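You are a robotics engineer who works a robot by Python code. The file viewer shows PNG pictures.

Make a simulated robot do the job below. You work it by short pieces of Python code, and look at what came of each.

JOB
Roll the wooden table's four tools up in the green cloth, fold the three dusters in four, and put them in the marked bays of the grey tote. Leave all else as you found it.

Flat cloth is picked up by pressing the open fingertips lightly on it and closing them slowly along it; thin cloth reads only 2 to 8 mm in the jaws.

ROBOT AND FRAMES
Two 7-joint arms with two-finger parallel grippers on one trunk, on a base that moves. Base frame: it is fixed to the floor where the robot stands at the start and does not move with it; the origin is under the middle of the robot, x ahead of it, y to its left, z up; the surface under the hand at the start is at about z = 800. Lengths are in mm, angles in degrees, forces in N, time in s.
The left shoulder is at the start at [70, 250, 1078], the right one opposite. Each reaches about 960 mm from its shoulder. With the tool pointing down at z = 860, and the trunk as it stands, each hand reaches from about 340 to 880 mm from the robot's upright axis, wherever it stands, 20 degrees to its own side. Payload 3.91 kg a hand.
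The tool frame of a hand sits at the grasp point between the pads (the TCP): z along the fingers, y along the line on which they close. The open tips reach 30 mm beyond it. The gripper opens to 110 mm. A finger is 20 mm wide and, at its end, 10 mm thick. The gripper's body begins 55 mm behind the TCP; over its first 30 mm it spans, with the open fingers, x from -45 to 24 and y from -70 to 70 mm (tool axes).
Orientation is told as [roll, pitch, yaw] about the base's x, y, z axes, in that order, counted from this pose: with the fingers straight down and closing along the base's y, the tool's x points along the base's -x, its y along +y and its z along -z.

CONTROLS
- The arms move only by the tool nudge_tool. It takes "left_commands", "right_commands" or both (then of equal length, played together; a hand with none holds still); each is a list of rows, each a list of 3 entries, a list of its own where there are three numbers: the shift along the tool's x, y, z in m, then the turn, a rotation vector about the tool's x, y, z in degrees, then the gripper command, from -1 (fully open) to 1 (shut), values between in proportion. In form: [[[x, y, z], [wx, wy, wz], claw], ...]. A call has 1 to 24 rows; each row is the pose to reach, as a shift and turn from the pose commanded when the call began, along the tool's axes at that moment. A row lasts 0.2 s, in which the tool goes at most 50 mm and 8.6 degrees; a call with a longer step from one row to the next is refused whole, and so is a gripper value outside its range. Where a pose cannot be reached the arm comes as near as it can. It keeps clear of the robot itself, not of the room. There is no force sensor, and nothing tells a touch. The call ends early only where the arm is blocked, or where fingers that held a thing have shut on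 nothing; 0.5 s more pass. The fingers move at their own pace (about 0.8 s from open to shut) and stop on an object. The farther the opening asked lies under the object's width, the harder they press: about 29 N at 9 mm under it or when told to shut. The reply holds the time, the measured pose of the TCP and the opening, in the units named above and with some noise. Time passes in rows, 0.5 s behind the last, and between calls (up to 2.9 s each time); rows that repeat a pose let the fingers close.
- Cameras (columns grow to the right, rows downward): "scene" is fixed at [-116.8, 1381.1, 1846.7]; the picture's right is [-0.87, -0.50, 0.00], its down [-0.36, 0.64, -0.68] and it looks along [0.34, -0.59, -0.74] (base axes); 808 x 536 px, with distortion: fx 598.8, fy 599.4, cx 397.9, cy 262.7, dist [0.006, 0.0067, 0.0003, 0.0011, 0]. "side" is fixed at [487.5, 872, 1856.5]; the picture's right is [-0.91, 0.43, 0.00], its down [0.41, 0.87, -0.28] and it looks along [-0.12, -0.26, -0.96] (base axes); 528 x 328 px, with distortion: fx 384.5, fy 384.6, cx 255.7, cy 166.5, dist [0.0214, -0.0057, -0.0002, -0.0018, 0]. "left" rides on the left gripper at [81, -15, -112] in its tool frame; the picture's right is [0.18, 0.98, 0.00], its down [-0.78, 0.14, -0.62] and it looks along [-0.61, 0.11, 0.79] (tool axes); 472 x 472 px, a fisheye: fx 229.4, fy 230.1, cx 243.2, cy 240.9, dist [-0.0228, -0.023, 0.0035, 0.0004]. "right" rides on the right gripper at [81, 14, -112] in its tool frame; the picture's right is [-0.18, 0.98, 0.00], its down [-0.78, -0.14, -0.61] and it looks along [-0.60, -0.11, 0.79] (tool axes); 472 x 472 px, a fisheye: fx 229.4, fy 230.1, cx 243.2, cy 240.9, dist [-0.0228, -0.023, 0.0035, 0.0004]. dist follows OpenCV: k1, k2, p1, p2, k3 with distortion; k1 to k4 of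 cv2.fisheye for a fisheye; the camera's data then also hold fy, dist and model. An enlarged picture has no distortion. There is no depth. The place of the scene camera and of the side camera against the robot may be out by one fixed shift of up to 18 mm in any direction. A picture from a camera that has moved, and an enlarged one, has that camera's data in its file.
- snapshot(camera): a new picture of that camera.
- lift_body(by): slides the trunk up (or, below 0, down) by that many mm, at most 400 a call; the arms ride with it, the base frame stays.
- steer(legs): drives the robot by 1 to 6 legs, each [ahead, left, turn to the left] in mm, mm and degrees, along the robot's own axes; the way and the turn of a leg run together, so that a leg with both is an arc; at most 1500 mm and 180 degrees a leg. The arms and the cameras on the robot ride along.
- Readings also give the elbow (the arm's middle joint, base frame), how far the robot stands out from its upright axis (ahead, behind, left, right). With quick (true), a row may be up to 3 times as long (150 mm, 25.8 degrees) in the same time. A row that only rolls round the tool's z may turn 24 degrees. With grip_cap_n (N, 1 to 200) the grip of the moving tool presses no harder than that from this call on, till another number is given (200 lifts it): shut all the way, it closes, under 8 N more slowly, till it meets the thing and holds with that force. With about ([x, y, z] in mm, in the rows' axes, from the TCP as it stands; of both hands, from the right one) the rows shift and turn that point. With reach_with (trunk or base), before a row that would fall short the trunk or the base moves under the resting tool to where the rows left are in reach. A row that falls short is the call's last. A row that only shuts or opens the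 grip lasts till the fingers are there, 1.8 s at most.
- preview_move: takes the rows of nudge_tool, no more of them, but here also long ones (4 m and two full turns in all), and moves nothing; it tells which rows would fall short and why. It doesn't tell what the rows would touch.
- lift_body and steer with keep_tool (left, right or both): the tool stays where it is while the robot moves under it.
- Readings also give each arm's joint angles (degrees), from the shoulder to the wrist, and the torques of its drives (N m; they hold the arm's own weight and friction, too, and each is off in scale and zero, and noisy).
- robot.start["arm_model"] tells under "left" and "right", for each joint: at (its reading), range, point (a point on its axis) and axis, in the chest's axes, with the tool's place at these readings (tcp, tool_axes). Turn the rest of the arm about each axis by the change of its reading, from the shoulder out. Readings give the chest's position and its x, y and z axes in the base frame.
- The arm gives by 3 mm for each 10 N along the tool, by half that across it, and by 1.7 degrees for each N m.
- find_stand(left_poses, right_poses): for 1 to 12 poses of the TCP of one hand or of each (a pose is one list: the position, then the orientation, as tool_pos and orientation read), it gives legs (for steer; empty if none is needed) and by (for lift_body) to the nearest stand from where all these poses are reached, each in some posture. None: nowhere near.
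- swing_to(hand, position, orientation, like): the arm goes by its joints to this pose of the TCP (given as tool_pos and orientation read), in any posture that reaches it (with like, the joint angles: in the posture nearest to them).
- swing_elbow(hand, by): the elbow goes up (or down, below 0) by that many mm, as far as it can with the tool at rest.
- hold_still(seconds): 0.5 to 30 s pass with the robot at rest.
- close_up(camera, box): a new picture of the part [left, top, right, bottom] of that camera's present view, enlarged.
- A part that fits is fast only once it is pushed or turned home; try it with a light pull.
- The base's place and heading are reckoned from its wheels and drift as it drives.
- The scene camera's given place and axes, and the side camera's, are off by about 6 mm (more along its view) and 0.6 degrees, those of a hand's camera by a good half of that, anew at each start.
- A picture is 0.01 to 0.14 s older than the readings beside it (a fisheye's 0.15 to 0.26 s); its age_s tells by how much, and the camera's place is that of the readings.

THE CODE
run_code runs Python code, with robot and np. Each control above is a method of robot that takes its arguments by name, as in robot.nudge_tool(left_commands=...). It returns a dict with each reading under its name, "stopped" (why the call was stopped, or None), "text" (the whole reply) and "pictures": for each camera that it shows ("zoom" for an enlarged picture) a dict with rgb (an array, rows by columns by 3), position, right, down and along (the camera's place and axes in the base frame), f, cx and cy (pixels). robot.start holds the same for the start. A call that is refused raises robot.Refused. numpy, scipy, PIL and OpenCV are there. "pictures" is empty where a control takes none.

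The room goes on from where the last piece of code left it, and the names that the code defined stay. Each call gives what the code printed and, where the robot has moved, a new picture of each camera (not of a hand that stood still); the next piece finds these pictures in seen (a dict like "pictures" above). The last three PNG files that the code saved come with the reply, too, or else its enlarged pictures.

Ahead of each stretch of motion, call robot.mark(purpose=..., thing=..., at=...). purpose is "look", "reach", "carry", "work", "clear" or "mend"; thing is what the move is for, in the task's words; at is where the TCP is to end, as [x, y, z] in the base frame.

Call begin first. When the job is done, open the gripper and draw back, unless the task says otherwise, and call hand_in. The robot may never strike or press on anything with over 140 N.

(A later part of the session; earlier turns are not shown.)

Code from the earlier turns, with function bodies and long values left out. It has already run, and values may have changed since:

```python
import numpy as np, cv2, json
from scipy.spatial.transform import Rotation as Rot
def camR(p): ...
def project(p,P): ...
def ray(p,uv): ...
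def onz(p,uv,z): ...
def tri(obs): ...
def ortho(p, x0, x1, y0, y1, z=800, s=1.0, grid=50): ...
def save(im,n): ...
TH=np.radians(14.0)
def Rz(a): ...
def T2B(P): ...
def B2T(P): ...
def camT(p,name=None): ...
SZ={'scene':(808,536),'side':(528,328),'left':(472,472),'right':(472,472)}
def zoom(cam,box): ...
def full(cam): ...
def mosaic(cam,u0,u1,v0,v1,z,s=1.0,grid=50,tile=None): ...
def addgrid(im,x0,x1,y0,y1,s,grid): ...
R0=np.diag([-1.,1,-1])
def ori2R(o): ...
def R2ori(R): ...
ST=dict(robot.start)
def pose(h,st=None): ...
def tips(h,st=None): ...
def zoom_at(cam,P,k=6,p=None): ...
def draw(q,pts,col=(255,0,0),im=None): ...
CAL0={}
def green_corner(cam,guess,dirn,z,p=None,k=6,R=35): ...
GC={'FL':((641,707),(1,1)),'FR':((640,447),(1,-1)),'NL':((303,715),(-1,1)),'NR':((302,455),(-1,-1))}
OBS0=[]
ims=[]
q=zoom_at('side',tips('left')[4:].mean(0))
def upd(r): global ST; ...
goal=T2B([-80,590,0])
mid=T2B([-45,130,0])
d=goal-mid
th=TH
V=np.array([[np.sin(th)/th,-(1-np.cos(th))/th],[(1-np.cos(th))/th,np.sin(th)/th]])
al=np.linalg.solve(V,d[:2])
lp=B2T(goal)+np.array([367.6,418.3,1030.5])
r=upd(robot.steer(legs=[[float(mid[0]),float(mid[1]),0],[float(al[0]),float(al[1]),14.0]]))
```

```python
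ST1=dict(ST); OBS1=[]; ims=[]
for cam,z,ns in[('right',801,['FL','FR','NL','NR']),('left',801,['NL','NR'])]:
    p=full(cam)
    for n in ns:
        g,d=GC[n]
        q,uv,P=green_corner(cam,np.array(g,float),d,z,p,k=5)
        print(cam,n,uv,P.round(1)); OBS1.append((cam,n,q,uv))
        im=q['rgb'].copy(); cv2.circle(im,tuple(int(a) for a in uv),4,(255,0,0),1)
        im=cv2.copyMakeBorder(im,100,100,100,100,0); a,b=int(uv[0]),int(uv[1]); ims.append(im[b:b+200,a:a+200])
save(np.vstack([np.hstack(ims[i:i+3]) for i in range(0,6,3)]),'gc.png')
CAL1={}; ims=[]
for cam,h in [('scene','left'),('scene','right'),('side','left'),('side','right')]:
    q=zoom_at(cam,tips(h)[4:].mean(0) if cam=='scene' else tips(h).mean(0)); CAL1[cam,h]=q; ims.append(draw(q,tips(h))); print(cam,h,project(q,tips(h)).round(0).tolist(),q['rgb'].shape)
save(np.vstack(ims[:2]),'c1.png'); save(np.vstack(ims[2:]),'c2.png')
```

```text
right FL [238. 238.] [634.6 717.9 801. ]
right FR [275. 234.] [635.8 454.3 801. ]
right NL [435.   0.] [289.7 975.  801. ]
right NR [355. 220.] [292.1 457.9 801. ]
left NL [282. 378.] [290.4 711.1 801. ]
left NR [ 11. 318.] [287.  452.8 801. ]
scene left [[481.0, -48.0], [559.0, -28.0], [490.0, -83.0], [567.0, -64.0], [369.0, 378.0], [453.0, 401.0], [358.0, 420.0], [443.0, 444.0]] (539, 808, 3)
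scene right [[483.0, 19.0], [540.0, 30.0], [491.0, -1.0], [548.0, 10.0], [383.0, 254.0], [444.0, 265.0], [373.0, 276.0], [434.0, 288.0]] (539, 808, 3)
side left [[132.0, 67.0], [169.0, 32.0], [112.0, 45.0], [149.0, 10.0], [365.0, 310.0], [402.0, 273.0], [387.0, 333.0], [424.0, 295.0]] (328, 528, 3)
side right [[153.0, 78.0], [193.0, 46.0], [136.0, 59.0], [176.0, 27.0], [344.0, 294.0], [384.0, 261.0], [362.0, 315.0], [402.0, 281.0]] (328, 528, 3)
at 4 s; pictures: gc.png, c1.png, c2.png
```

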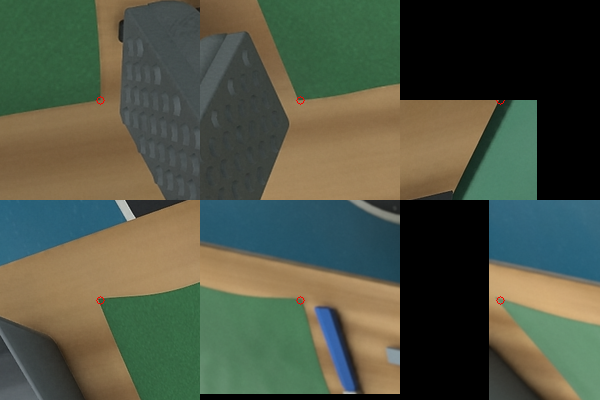

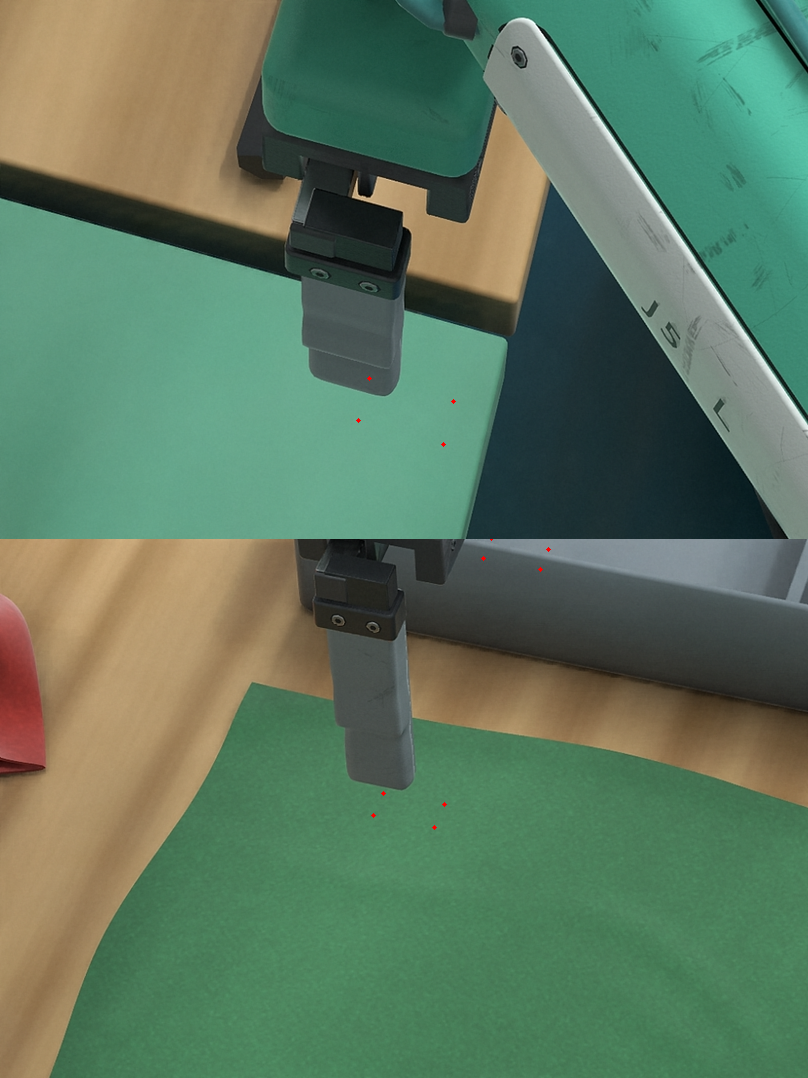

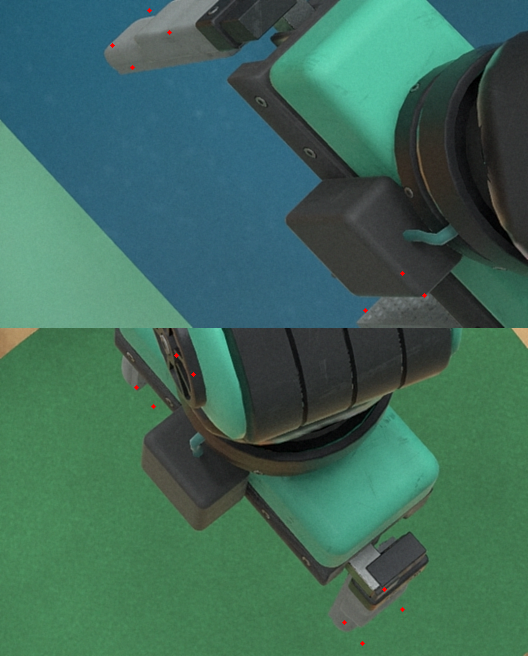

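```python
OBS1=[o for o in OBS1 if not(o[0]=='right' and o[1]=='NL')]
q,uv,P=green_corner('right',np.array([298,712.]),(-1,1),801,None,k=12); print(uv,P); OBS1.append(('right','NL',q,uv))
def crop(q,P,r=110,mark=True,sc=1):
    uv=project(q,np.asarray(P,float)); a,b=int(round(uv[0])),int(round(uv[1]))
    im=cv2.copyMakeBorder(q['rgb'],r+600,r+600,r+600,r+600,0)[b+600:b+600+2*r,a+600:a+600+2*r].copy()
    if sc!=1: im=cv2.resize(im,None,fx=sc,fy=sc,interpolation=cv2.INTER_CUBIC)
    return im,(a-r,b-r)
TC={}; ims=[]
for cam,n,P in [('scene','tNL',(272,965,815)),('scene','tFL',(960,965,815)),('scene','tFR',(962,78,815)),('side','tNL',(271,962,815)),('side','tFR',(961,72,815)),('left','tNL',(262,965,801)),('scene','tNR',(272,75,815)),('side','tNR',(271,72,815))]:
    q=zoom_at(cam,P); im,off=crop(q,P,125); TC[cam,n]=(q,off); ims.append(im)
save(np.vstack([np.hstack(ims[:4]),np.hstack(ims[4:])]),'tc.png')
HF={}; rows=[]
for h in('left','right'):
    ims=[]
    for s in(0,1):
        t=tips(h)[4*s:4*s+4]; q=zoom_at(h,t.mean(0)); HF[h,s]=q; ims.append(cv2.resize(draw(q,t),(472,472))); print(h,s,q['rgb'].shape,project(q,t).round(0).tolist())
    rows.append(np.hstack(ims))
save(np.vstack(rows),'hf.png')
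```

```text
[432.   0.] [289.6766578  975.09364716 801.        ]
left 0 (472, 472, 3) [[306.0, 325.0], [302.0, 203.0], [239.0, 314.0], [229.0, 191.0]]
left 1 (472, 472, 3) [[159.0, 298.0], [210.0, 183.0], [222.0, 308.0], [278.0, 194.0]]
right 0 (472, 472, 3) [[320.0, 296.0], [269.0, 183.0], [258.0, 305.0], [203.0, 194.0]]
right 1 (472, 472, 3) [[172.0, 327.0], [176.0, 202.0], [241.0, 316.0], [251.0, 190.0]]
at 4 s; pictures: tc.png, hf.png
```

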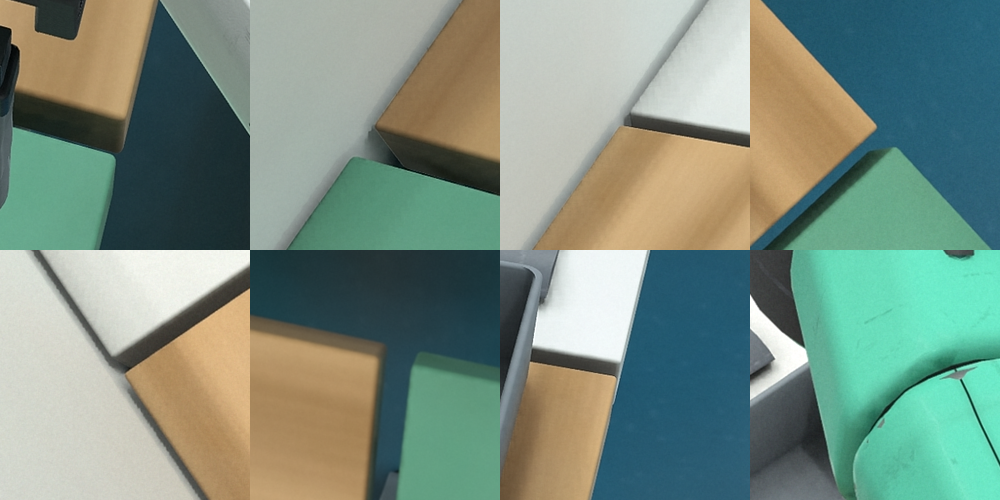

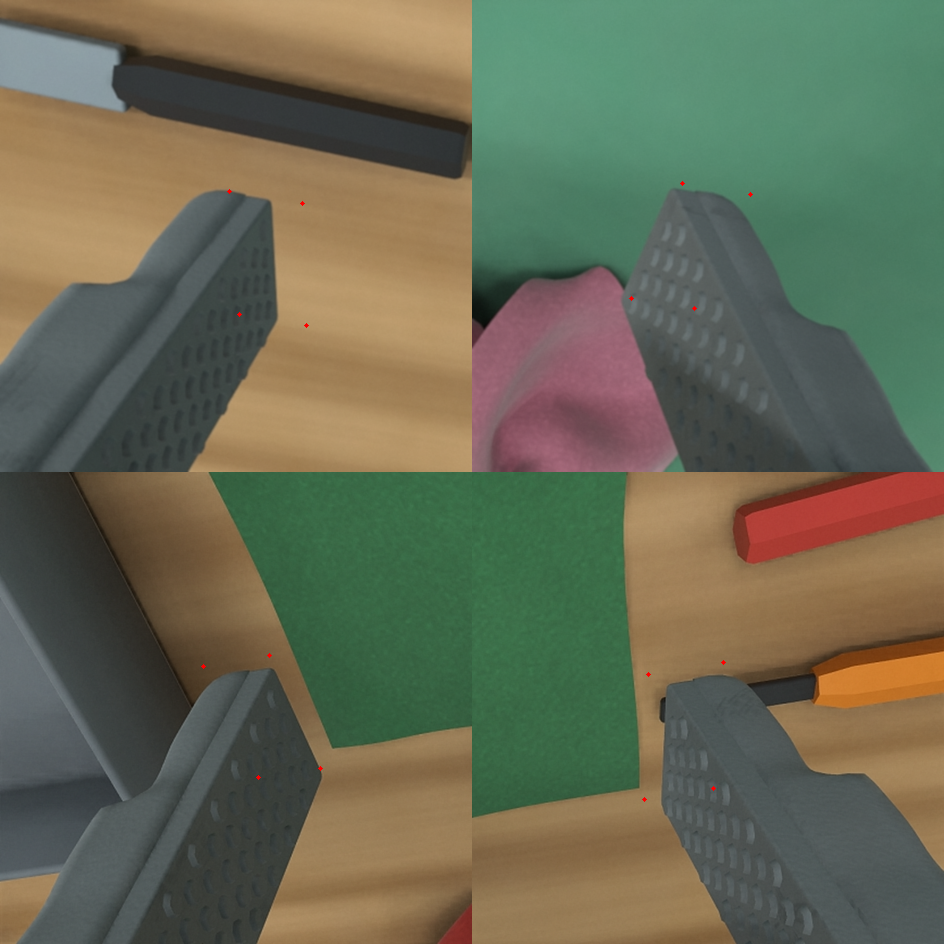

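```python
from scipy.optimize import least_squares
OBS1=[o for o in OBS1 if not(o[0]=='right' and o[1]=='NL')]
q=zoom_at('right',[296,715,801],6); rgb=cv2.GaussianBlur(q['rgb'],(3,3),0).astype(int); hsv=cv2.cvtColor(q['rgb'],cv2.COLOR_RGB2HSV)
m=(rgb[...,1]>rgb[...,0])&(hsv[...,0]>35)&(hsv[...,0]<85)&(hsv[...,1]>50)
ys,xs=np.nonzero(m); c0=project(q,np.array([296,715,801.])); sel=np.hypot(xs-c0[0],ys-c0[1])<60
P=np.array([onz(q,(a,b),801) for a,b in zip(xs[sel],ys[sel])]); j=np.argmax(P[:,1]-P[:,0]); uv=np.array([xs[sel][j],ys[sel][j]],float); print(uv,P[j]); OBS1.append(('right','NL',q,uv))
# observation list: (cam, q, uv, kind, data, state)
OB=[]
for cam,n,q,uv in OBS0:
    if cam=='left' and n=='FR': continue
    OB.append((cam,q,np.array(uv,float),'pt',n,robot.start if cam=='left' else None,0 if cam=='left' else 1))
for cam,n,q,uv in OBS1: OB.append((cam,q,np.array(uv,float),'pt',n,ST1,1))
for (cam,n),uv in {('scene','tNL'):(127,122),('scene','tFL'):(124,127),('scene','tFR'):(124,126),('side','tNL'):(127,126),('side','tFR'):(126,122),('left','tNL'):(136,96),('scene','tNR'):(116,126)}.items():
    q,off=TC[cam,n]; OB.append((cam,q,np.array(uv,float)+off,'pt',n,ST1,1))
for cam,h,q,uv,tp,st,k in [('scene','left',CAL0['scene','left'],(290,423),(0,65,30),robot.start,0),('scene','right',CAL0['scene','right'],(436,264.5),(0,-55,30),robot.start,0),('side','left',CAL0['side','left'],(265,180),(0,65,30),robot.start,0),
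   ('scene','left',CAL1['scene','left'],(351,387),(0,65,30),ST1,1),('scene','right',CAL1['scene','right'],(378,246),(0,65,30),ST1,1),('side','left',CAL1['side','left'],(122,73),(-10,-55,30),ST1,1),('side','right',CAL1['side','right'],(347,304),(-10,65,30),ST1,1)]:
    OB.append((cam,q,np.array(uv,float),'tip',(h,np.array(tp,float)),st,k))
for (h,s),uvs in {('left',0):[(278,322),(272,200)],('left',1):[(150,298),(200,187)],('right',0):[(323,303),(273,196)],('right',1):[(189,333),(195,212)]}.items():
    for x,uv in zip((-10,10),uvs): OB.append((h,HF[h,s],np.array(uv,float),'own',(h,np.array([x,(2*s-1)*55,30.])),ST1,1))
PN=['FL','FR','NL','NR','tNL','tFL','tFR','tNR']; P0=np.array([[640,712],[638,450],[296,718],[294,456],[265,968],[960,968],[960,70],[265,70]],float)
def unpack(x):
    return dict(scene=x[0:6],side=x[6:12],left=x[12:18],right=x[18:24],shift=x[24:27],odo=x[27:30],z=x[30],fk={'left':x[31:34],'right':x[34:37]},pts=x[37:].reshape(-1,2))
def odoT(U,k):
    if k==1: return np.eye(3),np.zeros(3)
    return Rz(np.radians(U['odo'][2])),np.array([U['odo'][0],U['odo'][1],0])
def fixcam(U,cam,q,st,k):
    q=dict(q); R=camR(q); pos=np.array(q['position'],float); d=U[cam]
    if cam in('scene','side'):
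        pos=pos+d[:3]+U['shift']; R=R@Rot.from_rotvec(np.radians(d[3:])).as_matrix().T
    else:
        p,Rt=pose(cam,st); pos=pos+Rt@d[:3]+U['fk'][cam]; R=R@Rot.from_rotvec(Rt@np.radians(d[3:])).as_matrix().T
        A,b=odoT(U,k); pos=A@pos+b; R=R@A.T
    q['position']=pos; q['right'],q['down'],q['along']=R; return q
def resid(x,show=False):
    U=unpack(x); r=[]
    for cam,q,uv,kind,dat,st,k in OB:
        qq=fixcam(U,cam,q,st,k)
        if kind=='pt': P=np.r_[U['pts'][PN.index(dat)],U['z']+(0 if dat[0]=='t' else 1.5)]; sg=.8 if cam in('scene','side') else (1.2 if k==1 else 2.5)
        else:
            p,Rt=pose(dat[0],st); P=p+Rt@dat[1]+U['fk'][dat[0]]; A,b=odoT(U,k); P=A@P+b; sg=1.5 if kind=='tip' else .4
        d=ray(qq,uv); w=P-qq['position']; e=w-d*(w@d); r+=list(e/sg)
        if show: print(cam,kind,dat if kind=='pt' else dat[0],k,e.round(1))
    for c in('scene','side'): r+=list(U[c][:3]/5)+list(U[c][3:]/.4)
    for c in('left','right'): r+=list(U[c][:3]/2.5)+list(U[c][3:]/.3)+list(U['fk'][c]/2.5)
    r+=list(U['shift']/10)+list(U['odo']/np.array([10,10,.7]))+[(U['z']-800)/10]
    return np.array(r)
x0=np.r_[np.zeros(30),800,np.zeros(6),P0.ravel()]
sol=least_squares(resid,x0); U=unpack(sol.x); resid(sol.x,True)
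np.set_printoptions(suppress=True,precision=2); print(U); print(np.sqrt(np.diag(np.linalg.inv(sol.jac.T@sol.jac)))[30:])
```

```text
[ 81. 105.] [290.3290465  721.80678783 801.        ]
scene pt FL 1 [ 0.1 -0.2  0.1]
scene pt FR 1 [ 0.2  0.3 -0.2]
scene pt NL 1 [-0.   0.1 -0.1]
scene pt NR 1 [-0.1  0.3 -0.3]
side pt FL 1 [-0.3  0.3  0. ]
side pt FR 1 [ 0.   0.1 -0. ]
side pt NL 1 [ 0.2 -0.5 -0.1]
side pt NR 1 [ 0.1 -0.3  0. ]
left pt FL 0 [-0.4  0.2 -0.1]
left pt NL 0 [-1.5 -1.3 -1.1]
left pt NR 0 [-0.2 -0.4 -0.1]
right pt FL 1 [ 0.6 -0.4  0.3]
right pt FR 1 [-0.4 -0.7  0.1]
right pt NR 1 [-0.4  0.4 -0.1]
left pt NL 1 [-0.6  0.8 -0.8]
left pt NR 1 [ 0.3 -0.5  0.8]
right pt NL 1 [ 0.7  0.5 -0.1]
scene pt tNL 1 [-0.5  0.1 -0.1]
scene pt tFL 1 [-0. -0. -0.]
scene pt tFR 1 [ 0.1 -0.1  0.1]
side pt tNL 1 [-0.4  0.5  0.3]
side pt tFR 1 [-0.1  0.1 -0.1]
left pt tNL 1 [ 2.1 -1.4  0.4]
scene pt tNR 1 [-0.  0. -0.]
scene tip left 0 [-0.3 -0.7  0.8]
scene tip right 0 [0.4 0.  0.1]
side tip left 0 [-0.9  0.1  0.2]
scene tip left 1 [ 0.9 -1.   0.4]
scene tip right 1 [-0.4 -0.3  0.1]
side tip left 1 [ 1.7 -0.6 -0.9]
side tip right 1 [ 1.2  0.2 -0.3]
left own left 1 [ 0.   0.2 -0.1]
left own left 1 [-0.4  0.1 -0.2]
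left own left 1 [ 0.5 -0.1  0.3]
left own left 1 [-0.3  0.1 -0.1]
right own right 1 [0.5 0.2 0.3]
right own right 1 [-0.2  0.  -0.1]
right own right 1 [ 0.1 -0.1  0.1]
right own right 1 [-0.5 -0.1 -0.3]
{'scene': array([-4.99,  1.01,  3.21,  0.16,  0.06,  0.13]), 'side': array([ 3.2 , -0.14, -4.69,  0.21,  0.21,  0.38]), 'left': array([-0.74,  3.57,  3.8 ,  0.32, -0.35, -0.13]), 'right': array([ 0.24, -0.53,  3.48,  0.2 , -0.18,  0.32]), 'shift': array([-7.18,  3.46, -5.9 ]), 'odo': array([1.49, 3.17, 0.61]), 'z': np.float64(802.454449818986), 'fk': {'left': array([ 1.75,  0.13, -0.7 ]), 'right': array([-1.3 , -0.35,  0.91])}, 'pts': array([[632.3 , 712.87],
       [631.45, 452.22],
       [293.39, 719.07],
       [292.28, 459.36],
       [259.1 , 968.42],
       [953.21, 971.65],
       [955.84,  81.  ],
       [265.66,  76.77]])}
[2.34 1.9  1.97 1.86 1.91 1.99 1.85 2.43 2.11 2.56 2.78 1.97 1.99 2.11
 2.61 2.04 2.03 4.35 2.69 4.25 4.96 2.76 4.36]
at 4 s; pictures: 104_zoom.png
```

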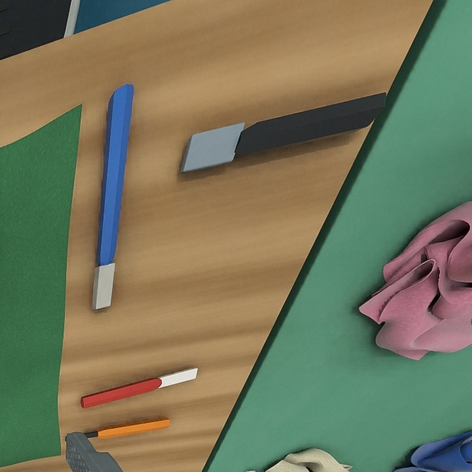

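```python
def camT(p,name=None,st=None):
    q=dict(p); q['position']=B2T(p['position'])
    for k in('right','down','along'): q[k]=B2T(p[k])
    q['name']=name
    return fixcam(U,name,q,st or ST,1)
ZT=802.0
save(mosaic('side',280,660,690,980,ZT+8,s=2.2,grid=20),'m_side.png')
save(mosaic('right',280,660,690,980,ZT+8,s=2.2,grid=20,tile=5),'m_r.png')
q=zoom_at('scene',[570,790,810]); save(q['rgb'],'z.png')
```

```text
at 4 s; pictures: m_side.png, m_r.png, z.png
```

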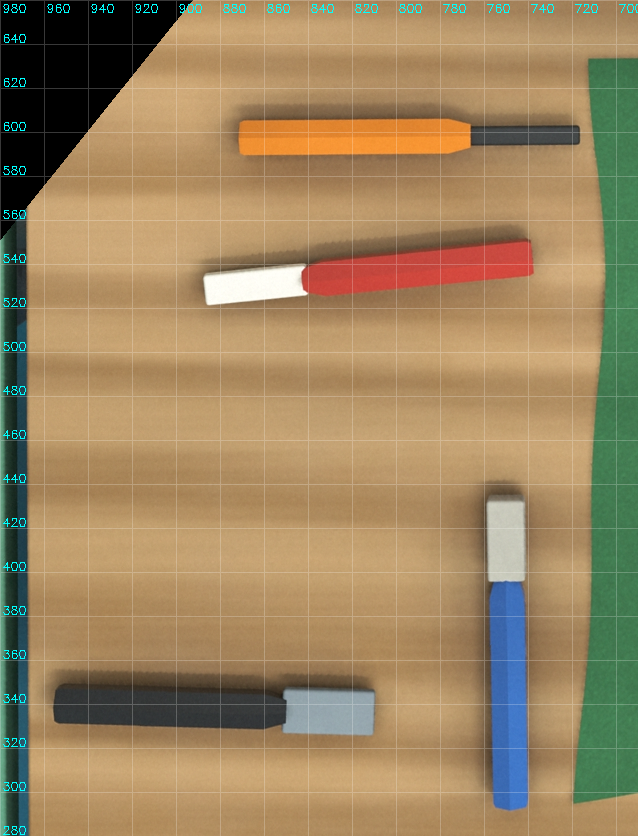

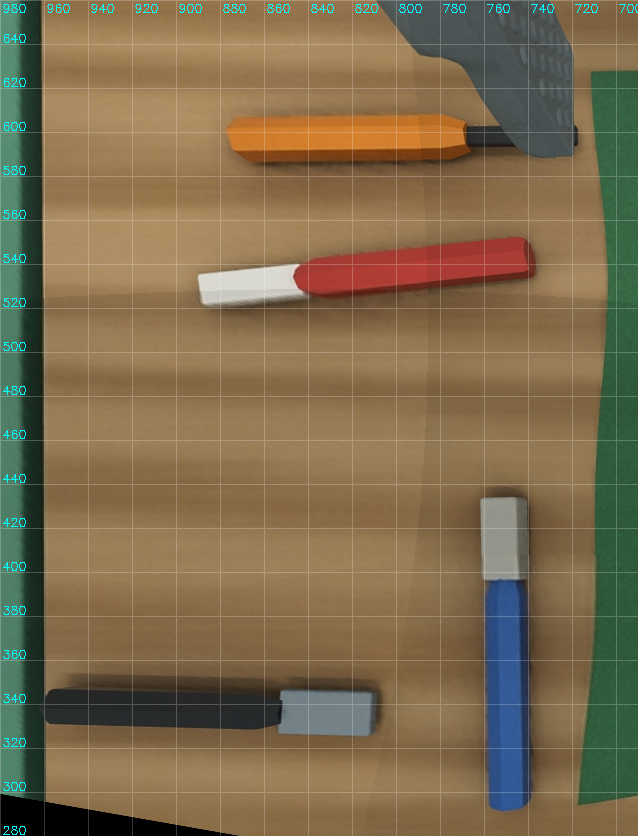

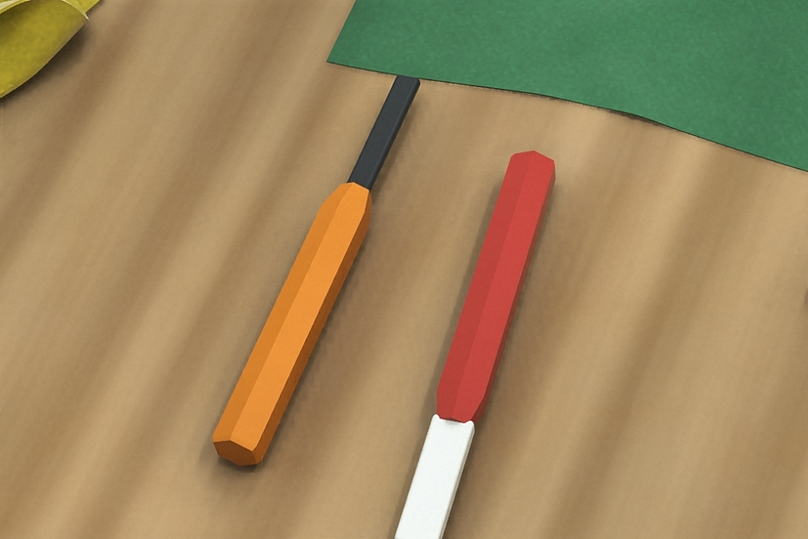

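```python
from scipy.interpolate import PchipInterpolator
from scipy.spatial.transform import Slerp
def RT(yaw=0,pitch=0,roll=0):
    # table frame: yaw about z first, then lean: pitch>0 = fingers point ahead (+u), roll>0 = fingers point left (+v)
    return Rot.from_euler('x',roll,degrees=True).as_matrix()@Rot.from_euler('y',-pitch,degrees=True).as_matrix()@Rz(np.radians(yaw))@R0
CMD={}; GW={'left':110.,'right':110.}
def sync(h=None):
    for k in([h] if h else['left','right']): CMD[k]=pose(k)
sync()
def W(p=None,R=None,w=None,n=None,v=None): return dict(p=None if p is None else np.array(p,float),R=R,w=w,n=n,v=v)
def ang(A,B): return np.degrees(Rot.from_matrix(A.T@B).magnitude())
def plan(wps,v=42,lin=False):
    hs=list(wps); K=max(len(wps[h]) for h in hs); full_={}
    for h in hs:
        L=[dict(p=CMD[h][0],R=CMD[h][1],w=GW[h])]
        for i in range(K):
            w=wps[h][i] if i<len(wps[h]) and wps[h][i] is not None else W()
            L.append({k:(w[k] if w.get(k) is not None else L[-1][k]) for k in('p','R','w')}); L[-1]['n']=w.get('n'); L[-1]['v']=w.get('v')
        full_[h]=L
    ns=[]
    for i in range(K):
        n=1
        for h in hs:
            a,b=full_[h][i],full_[h][i+1]
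            n=max(n,b['n'] or 1,int(np.ceil(np.linalg.norm(a['p']-b['p'])/(b['v'] or v)-1e-6)),int(np.ceil(ang(a['R'],b['R'])/8.3-1e-6)))
        ns.append(n)
    for it in range(60):
        t=np.r_[0,np.cumsum(ns)]; tt=np.arange(t[-1]+1); out={}; bad=set()
        for h in hs:
            L=full_[h]; Pw=np.array([a['p'] for a in L])
            P=np.stack([np.interp(tt,t,Pw[:,j]) for j in range(3)],1) if(lin or K==1) else PchipInterpolator(t,Pw)(tt)
            Rs=Slerp(t,Rot.from_matrix([a['R'] for a in L]))(tt).as_matrix(); w=np.interp(tt,t,[a['w'] for a in L])
            for j in np.nonzero(np.linalg.norm(np.diff(P,axis=0),axis=1)>49.3)[0]: bad.add(int(np.searchsorted(t,j,side='right')-1))
            out[h]=[(P[j],Rs[j],w[j]) for j in range(1,len(tt))]
        if not bad: return out
        for i in bad: ns[i]+=1
def rows_of(h,seq,c=None):
    p0,R0_=c or CMD[h]
    return [[(R0_.T@(p-p0)/1000).tolist(),np.degrees(Rot.from_matrix(R0_.T@R).as_rotvec()).tolist(),float(np.clip(1-2*w/110,-1,1))] for p,R,w in seq]
def report(hs):
    for h in hs:
        p,R=pose(h); print(f"  {h}: at {p.round(1)} err {(p-CMD[h][0]).round(1)} ang {ang(R,CMD[h][1]):.1f} w {ST[h+'_grip_width']} q {ST[h+'_joint angles']} tq {ST[h+'_joint torques']}")
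def run(seqs,quiet=False,**kw):
    hs=list(seqs); N=len(seqs[hs[0]]); nc=int(np.ceil(N/24)); per=int(np.ceil(N/nc))
    for a in range(0,N,per):
        args={h+'_commands':rows_of(h,seqs[h][a:a+per]) for h in hs}
        r=upd(robot.nudge_tool(**args,**kw))
        for h in hs: p,R,w=seqs[h][min(N,a+per)-1]; CMD[h]=(p,R); GW[h]=w
        extra=[l for l in r['text'].split('\n') if not any(l.startswith(k) for k in('time','left_','right_','trunk travel','robot x','stands out','chest'))]
        if r['stopped'] or extra: print('STOPPED:',r['stopped'],extra)
        if r['stopped']:
            report(hs); sync(); raise RuntimeError('stopped')
    if not quiet: print('t',ST['time'],'rows',N); report(hs)
    return r
def go(left=None,right=None,v=42,lin=False,quiet=False,**kw):
    return run(plan({h:w for h,w in(('left',left),('right',right)) if w},v,lin),quiet,**kw)
def prev(left=None,right=None):
    args={}
    for h,wl in(('left',left),('right',right)):
        if not wl: continue
        p,R=CMD[h]; w=GW[h]; seq=[]
        for a in wl:
            p=a['p'] if a['p'] is not None else p; R=a['R'] if a['R'] is not None else R; w=a['w'] if a['w'] is not None else w; seq.append((p,R,w))
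        args[h+'_commands']=rows_of(h,seq)
    r=robot.preview_move(**args); print(r['text']); return r
def mark(purpose,thing,p): robot.mark(purpose=purpose,thing=thing,at=[float(a) for a in T2B(p)])
print(RT(0,20)[:,2],RT(0,0,20)[:,2],RT(-90)[:,0])
prev(left=[W([338,883,900],RT(-90),45),W([338,883,836]),W([338,883,900]),W([530,585,900]),W([530,585,838]),W([530,585,900]),W([363,749,900],RT(0)),W([363,749,836]),W([620,680,900],RT(-90)),W([620,680,832]),W([305,680,900]),W([305,680,832])],
     right=[W([560,350,1020],RT(0))]*8+[W([620,490,900],RT(-90)),W([620,490,832]),W([305,490,900]),W([305,490,832])])
```

```text
[ 0.34  0.   -0.94] [ 0.    0.34 -0.94] [-0.  1.  0.]
left hand would fall short: row 4, 5, 6, 7, 9, 10, 11, 12 (row 4: joint 1, 2 at its end (1 is at the shoulder); short by 161.0 mm and 0.0 degrees; another posture of the arm reaches the last pose; with reach_with the robot looks for a place from which the rows are in reach)
at 4 s; pictures: scene, side
```

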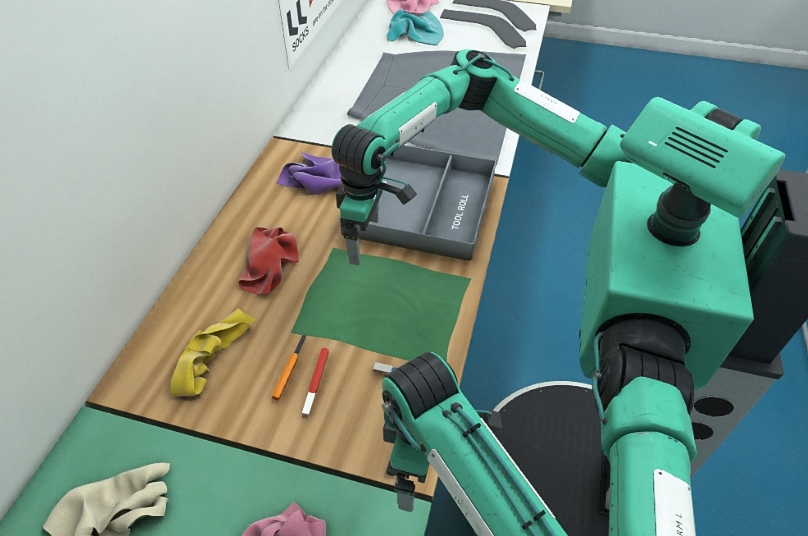

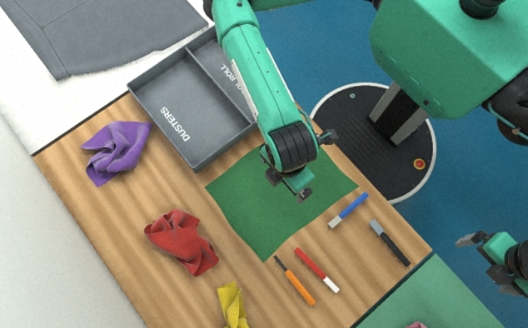

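```python
AM=robot.start['arm_model']
def chestT(st=None):
    st=st or ST
    A=np.array(st['chest axes'],float).T; return B2T(st['chest position']), Rz(-TH)@A
def fk(h,q,st=None,pts=False,chest=None):
    m=AM[h]; R=np.eye(3); t=np.zeros(3); J=[]
    for i in range(7):
        a=np.array(m['axis'][i]); a=a/np.linalg.norm(a); c=np.array(m['point'][i]); J.append((R@c+t,R@a))
        Ri=Rot.from_rotvec(a*np.radians(q[i]-m['at'][i])).as_matrix()
        t=R@(c-Ri@c)+t; R=R@Ri
    c0,A=chest or chestT(st)
    p=A@(R@np.array(m['tcp'])+t)+c0; Rt=A@R@np.array(m['tool_axes']).T
    J=[(A@c+c0,A@a) for c,a in J]
    return (p,Rt,J) if pts else (p,Rt)
for h in('left','right'):
    p,R=fk(h,ST[h+'_joint angles']); print(h,p-pose(h)[0],ang(R,pose(h)[1]))
def ik(h,p,R,q0,chest=None,it=60,qref=None):
    rg=np.array(AM[h]['range']); q=np.array(q0,float); mid=rg.mean(1); half=(rg[:,1]-rg[:,0])/2
    for k in range(it):
        pp,RR,J=fk(h,q,pts=True,chest=chest)
        e=np.r_[(p-pp)/300,Rot.from_matrix(R@RR.T).as_rotvec()]
        Jm=np.array([np.r_[np.cross(a,pp-c)/300,a] for c,a in J]).T
        Ji=Jm.T@np.linalg.inv(Jm@Jm.T+1e-4*np.eye(6)); s=(q-mid)/half
        g=-0.15*s**5 if qref is None else 0.2*np.radians(np.array(qref)-q)
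        dq=Ji@e+(np.eye(7)-Ji@Jm)@g*(k<it-8); dq*=min(1,.3/np.abs(dq).max())
        q=np.clip(q+np.degrees(dq),rg[:,0],rg[:,1])
    pp,RR,J=fk(h,q,pts=True,chest=chest)
    return q,np.linalg.norm(pp-p),ang(RR,R),J[3][0]
tests=[([338,883,900],RT(-90)),([530,585,838],RT(-90)),([363,749,836],RT(0)),([620,680,832],RT(-90)),([305,680,832],RT(-90)),([740,690,832],RT(0)),([500,600,1100],RT(0))]
for q0 in([90,20,88,100,74,96,107],[90,20,88,100,-106,-96,-73],[60,45,60,115,111,-98,40],[60,45,60,115,-69,98,-140]):
    print(q0)
    for p,R in tests:
        q,e,a,el=ik('left',np.array(p,float),R,q0); print('  ',p,q.round(0),round(e,1),round(a,1),el.round(0))
```

```text
left [-3.56 -1.67  2.1 ] 0.19437870668484503
right [-3.45 -1.28  2.28] 0.2588155043817611
[90, 20, 88, 100, 74, 96, 107]
   [338, 883, 900] [144. -23. 147. 132.  64.  43.  25.] 44.7 8.1 [ 222.  693. 1368.]
   [530, 585, 838] [133. -23. 147. 105.  63.  48.  70.] 324.9 36.9 [ 272.  693. 1319.]
   [363, 749, 836] [140. -23. 147. 134.  82.  39. 122.] 188.7 31.5 [ 239.  693. 1353.]
   [620, 680, 832] [117. -23. 147.  74.  49.  57.  76.] 148.5 13.3 [ 328.  694. 1229.]
   [305, 680, 832] [148. -23. 147. 144.  98.  38.  27.] 261.3 47.9 [ 201.  692. 1383.]
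   [740, 690, 832] [ 86. -18.  89.  13.  90.  86. 172.] 0.1 12.2 [ 373.  737. 1049.]
   [500, 600, 1100] [ 77. -23.  24.  97.  75. 115. 131.] 376.0 50.2 [ 353.  691. 1010.]
[90, 20, 88, 100, -106, -96, -73]
   [338, 883, 900] [ 144.  -23.  147.  132. -116.  -43. -155.] 44.7 8.0 [ 221.  693. 1368.]
   [530, 585, 838] [ 133.  -23.  147.  104. -117.  -48. -110.] 324.1 36.8 [ 273.  693. 1318.]
   [363, 749, 836] [140. -23. 147. 134. -98. -39. -58.] 188.4 31.4 [ 239.  693. 1353.]
   [620, 680, 832] [ 117.  -23.  147.   74. -131.  -57. -104.] 148.0 13.2 [ 328.  694. 1229.]
   [305, 680, 832] [ 148.  -23.  147.  144.  -82.  -38. -153.] 260.7 47.8 [ 202.  692. 1383.]
   [740, 690, 832] [ 84. -17.  78.  12. -79. -87.   5.] 0.0 0.0 [ 374.  739. 1045.]
   [500, 600, 1100] [  77.  -23.   24.   97. -105. -115.  -49.] 375.9 50.1 [ 353.  691. 1010.]
[60, 45, 60, 115, 111, -98, 40]
   [338, 883, 900] [ 81.  68. -78. 131.  90. -95. -27.] 0.0 0.0 [ 151. 1201. 1056.]
   [530, 585, 838] [ 85.  15. -90.  84.  85. -88. -21.] 0.0 0.0 [ 376.  922. 1042.]
   [363, 749, 836] [ 83.  45. -91. 125.  82. -88.  80.] 0.0 0.0 [ 277. 1109. 1040.]
   [620, 680, 832] [ 81.  19. -83.  70.  81. -91. -40.] 0.0 0.0 [ 366.  950. 1020.]
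   [305, 680, 832] [ 86.  34. -96. 131.  82. -86.   6.] 0.0 0.0 [ 325. 1049. 1052.]
   [740, 690, 832] [ 82.  -7. -48.  12.  46. -90.  16.] 0.0 0.0 [ 380.  776. 1034.]
   [500, 600, 1100] [115.  16. -94.  83. 114. -96.  67.] 0.0 0.0 [ 339.  930. 1242.]
[60, 45, 60, 115, -69, 98, -140]
   [338, 883, 900] [  75.   67.  -70.  131.  -91.   98. -172.] 0.0 35.4 [ 152. 1199. 1038.]
   [530, 585, 838] [  90.   14.  -97.   84.  -90.   83. -172.] 0.0 29.3 [ 378.  920. 1072.]
   [363, 749, 836] [  85.   45.  -94.  125.  -97.   86. -100.] 0.0 0.0 [ 279. 1109. 1053.]
   [620, 680, 832] [  88.   19.  -95.   70.  -90.   84. -172.] 0.0 47.6 [ 370.  951. 1060.]
   [305, 680, 832] [  95.   33. -106.  131.  -95.   78. -172.] 0.0 0.9 [ 330. 1041. 1104.]
   [740, 690, 832] [  85.   -5.  -83.   13.  -99.   87. -162.] 0.0 0.0 [ 382.  783. 1045.]
   [500, 600, 1100] [ 118.   16.  -97.   83.  -64.   94. -114.] 0.0 0.0 [ 332.  929. 1257.]
at 4 s; pictures: none, as the robot has not moved
```

```python
def swing(h,p,R,like):
    r=upd(robot.swing_to(hand=h,position=[float(a) for a in T2B(p)],orientation=[float(a) for a in R2ori(Rz(TH)@R)],like=[float(a) for a in like]))
    print('swing',r['stopped'],ST['time']); CMD[h]=(np.array(p,float),R); report([h]); return r
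p=np.array([338.3,883,915]); R=RT(-90-1.4)
q,e,a,el=ik('left',p,R,[81,68,-78,131,90,-95,-27]); print(q)
mark('reach','black tool',[338,883,836])
swing('left',p,R,q)
save(mosaic('left',280,400,790,980,ZT+8,s=4,grid=20,tile=4),'m_l.png')
```

```text
[ 93.97  68.1  -89.44 131.09  93.9  -92.25 -28.87]
swing None 8.5
  left: at [338.1 883.  914.7] err [-0.2  0.  -0.3] ang 0.1 w 110.0 q [89.9, 68.4, -84.8, 131.9, 93.2, -93.8, -28.5] tq [15.41, -0.24, 9.49, 0.86, 0.11, -0.11, 0.13]
at 8 s; pictures: scene, left, side, m_l.png
```

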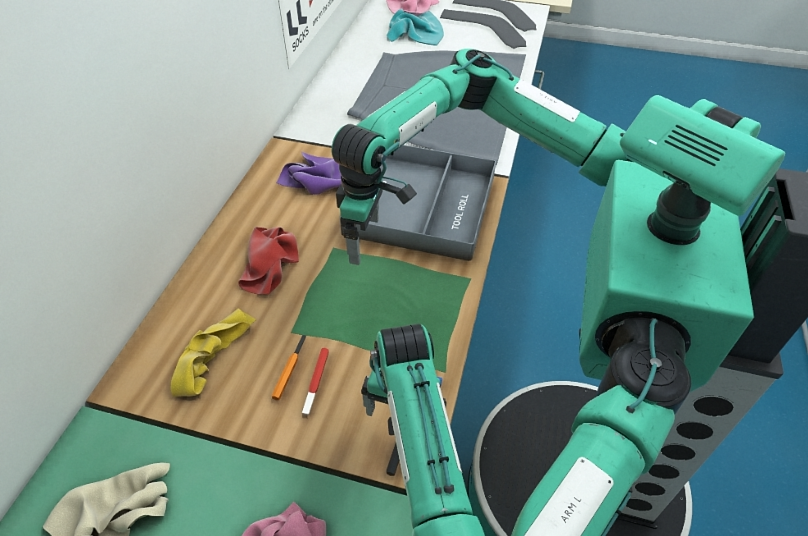

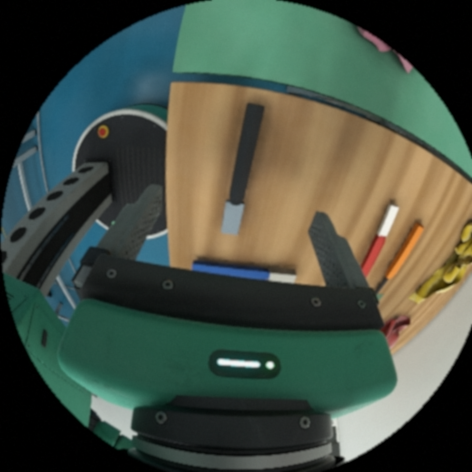

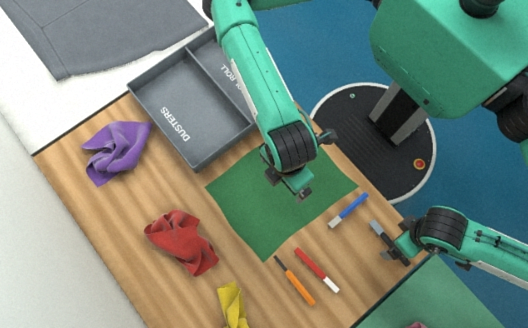

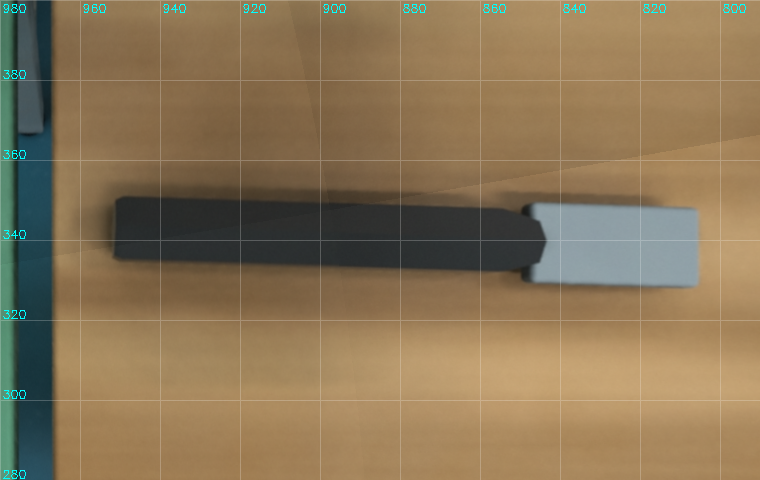

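```python
mark('reach','black tool',[339.3,878.5,836.5])
go(left=[W([339.3,878.5,870],RT(-91.6),46,n=3),W([339.3,878.5,836.5],None,40,n=4)],right=[W([525,500,1035],RT(0),None,n=3),W([570,360,1020],RT(0),None,n=4)])
go(left=[W(w=0,n=1)],grip_cap_n=18)
```

```text
STOPPED: None ["left joints allow a turn about the tool's z of: [140.0, -200.0]", "right joints allow a turn about the tool's z of: [310.0, -40.0]"]
t 11.1 rows 7
  left: at [339.3 877.9 837.1] err [-0.  -0.6  0.6] ang 0.1 w 40.3 q [83.2, 67.5, -91.4, 131.3, 82.8, -85.8, -27.9] tq [15.8, 0.59, 10.27, 2.48, 0.09, 0.01, 0.1]
  right: at [ 569.1  358.6 1020.3] err [-0.9 -1.4  0.3] ang 0.2 w 110.0 q [103.6, 39.5, -90.7, 86.2, -80.0, 98.5, -131.9] tq [24.48, -1.99, 10.12, -1.15, 0.02, 0.18, 0.12]
STOPPED: None ["left joints allow a turn about the tool's z of: [140.0, -200.0]"]
t 12.6 rows 1
  left: at [338.5 878.3 836.9] err [-0.8 -0.2  0.4] ang 0.2 w 0.0 q [83.1, 67.7, -91.4, 131.5, 82.6, -85.7, -27.9] tq [14.46, 1.35, 9.53, 2.4, 0.0, 0.09, 0.06]
at 13 s; pictures: scene, right, left, side
```

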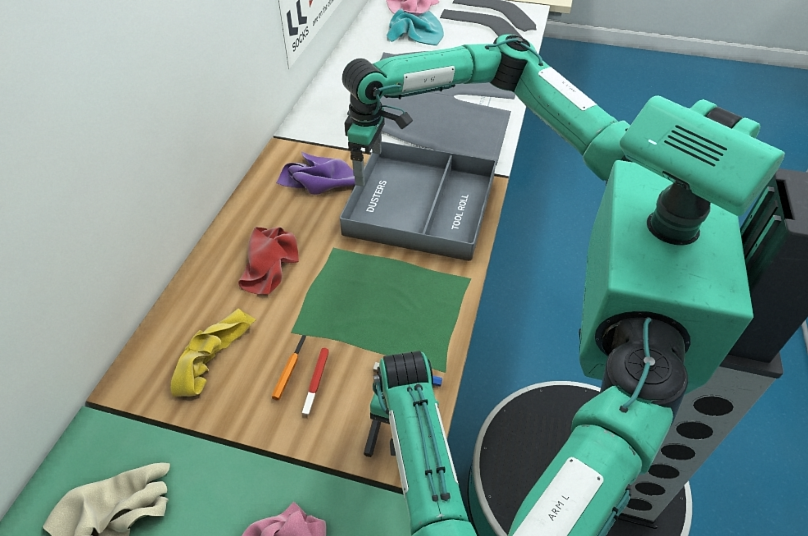

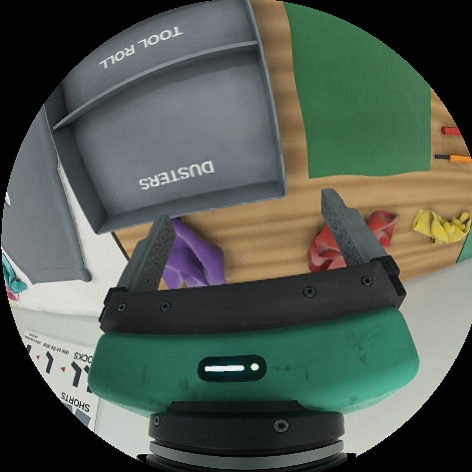

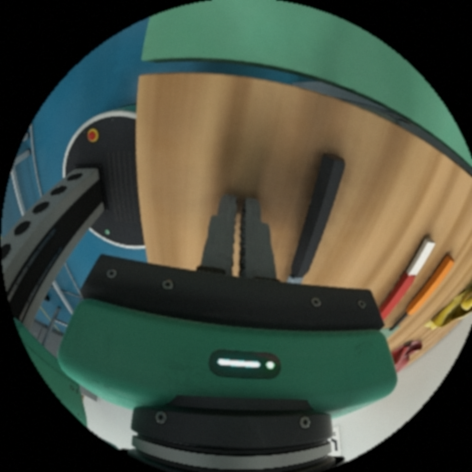

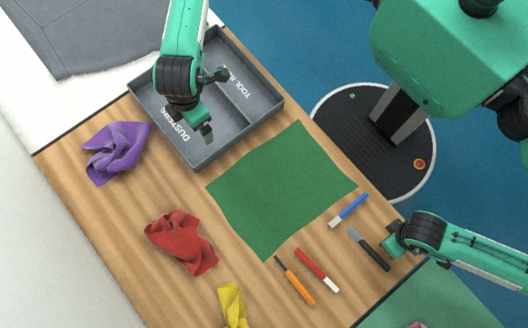

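```python
_run=run
def run(seqs,quiet=False,**kw):
    hs=list(seqs); N=len(seqs[hs[0]]); nc=int(np.ceil(N/24)); per=int(np.ceil(N/nc))
    for a in range(0,N,per):
        args={h+'_commands':rows_of(h,seqs[h][a:a+per]) for h in hs}
        r=upd(robot.nudge_tool(**args,**kw))
        for h in hs: p,R,w=seqs[h][min(N,a+per)-1]; CMD[h]=(p,R); GW[h]=w
        extra=[l for l in r['text'].split('\n') if not any(l.startswith(k) for k in('time','left_','right_','trunk travel','robot x','stands out','chest','left joints allow','right joints allow'))]
        if r['stopped'] or extra: print('NOTE:',r['stopped'],extra)
        if r['stopped']:
            report(hs); sync(); raise RuntimeError('stopped')
    if not quiet: print('t',ST['time'],'rows',N); report(hs)
    return r
q=zoom_at('left',tips('left').mean(0)+[20,0,0],3); save(draw(q,tips('left')),'a.png')
save(np.hstack([mosaic('left',240,460,780,1000,ZT,s=2.5,grid=20,tile=3),mosaic('side',240,460,780,1000,ZT,s=2.5,grid=20)]),'m_l.png')
q=zoom_at('side',tips('left').mean(0),6); save(draw(q,tips('left')),'b.png')
```

```text
at 13 s; pictures: a.png, m_l.png, b.png
```

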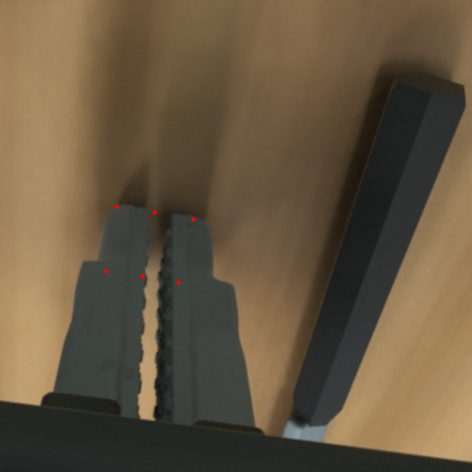

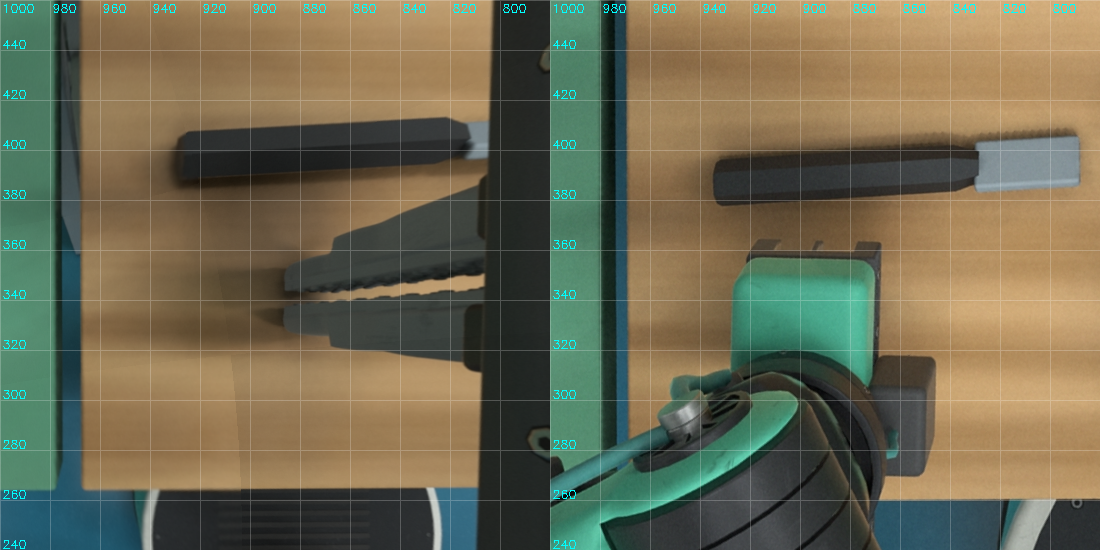

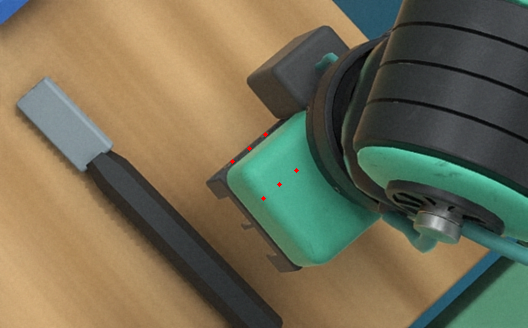

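```python
import os; print(sorted(os.listdir('.'))[-30:]); print(os.getcwd())
print({k:list(v.keys()) for k,v in seen.items()})
print(r.keys(), r['pictures'].keys())
a=mosaic('left',230,420,900,1000,ZT,s=5,grid=10,tile=6)
b=mosaic('scene',230,420,900,1000,ZT,s=5,grid=10)
save(np.hstack([a,b]),'m_l.png')
```

```text
['.link', '.mark', '.new', '.shown', 'a.png', 'b.png', 'c1.png', 'c2.png', 'c_scene_left.png', 'c_scene_right.png', 'c_side_left.png', 'gc.png', 'hf.png', 'm_l.png', 'm_r.png', 'm_scene.png', 'm_side.png', 'now.json', 'o_left.png', 'o_scene.png', 'o_side.png', 'pics', 'printed.txt', 'tc.png', 'z.png']
/workdir/runs/start0
{'scene': ['position', 'right', 'down', 'along', 'f', 'cx', 'cy', 'fy', 'dist', 'model', 'age_s', 'rgb'], 'right': ['position', 'right', 'down', 'along', 'f', 'cx', 'cy', 'fy', 'dist', 'model', 'age_s', 'rgb'], 'left': ['position', 'right', 'down', 'along', 'f', 'cx', 'cy', 'fy', 'dist', 'model', 'age_s', 'rgb'], 'side': ['position', 'right', 'down', 'along', 'f', 'cx', 'cy', 'fy', 'dist', 'model', 'age_s', 'rgb']}
dict_keys(['stopped', 'text', 'time', 'left_tool_pos', 'left_orientation', 'left_grip_width', 'left_joint angles', 'left_joint torques', 'left_elbow', 'right_tool_pos', 'right_orientation', 'right_grip_width', 'right_joint angles', 'right_joint torques', 'right_elbow', 'trunk travel left (down, up)', 'robot x, y, heading', 'stands out', 'chest position', 'chest axes', 'pictures']) dict_keys([])
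at 13 s; pictures: m_l.png
```

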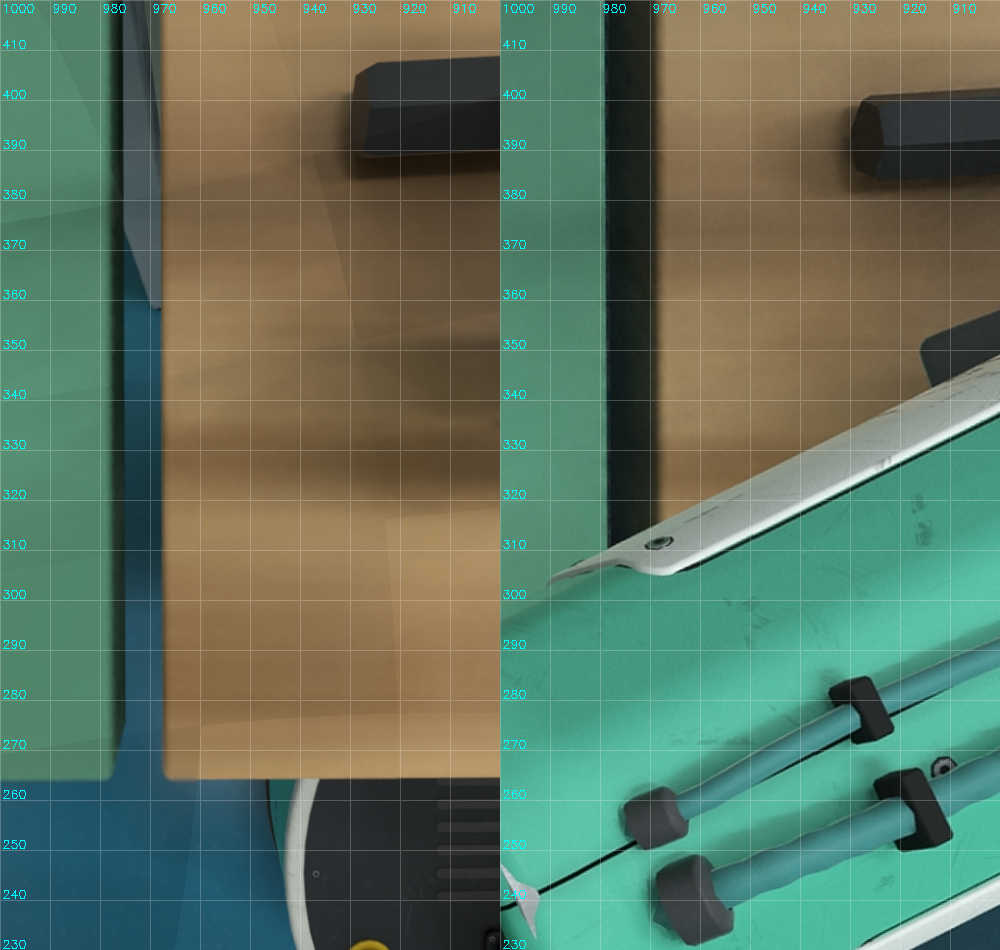

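```python
a=mosaic('left',240,640,790,990,ZT+9,s=2.5,grid=20,tile=6)
b=mosaic('side',240,640,790,990,ZT+9,s=2.5,grid=20)
save(np.hstack([a,b]),'m_l.png')
```

```text
at 13 s; pictures: m_l.png
```

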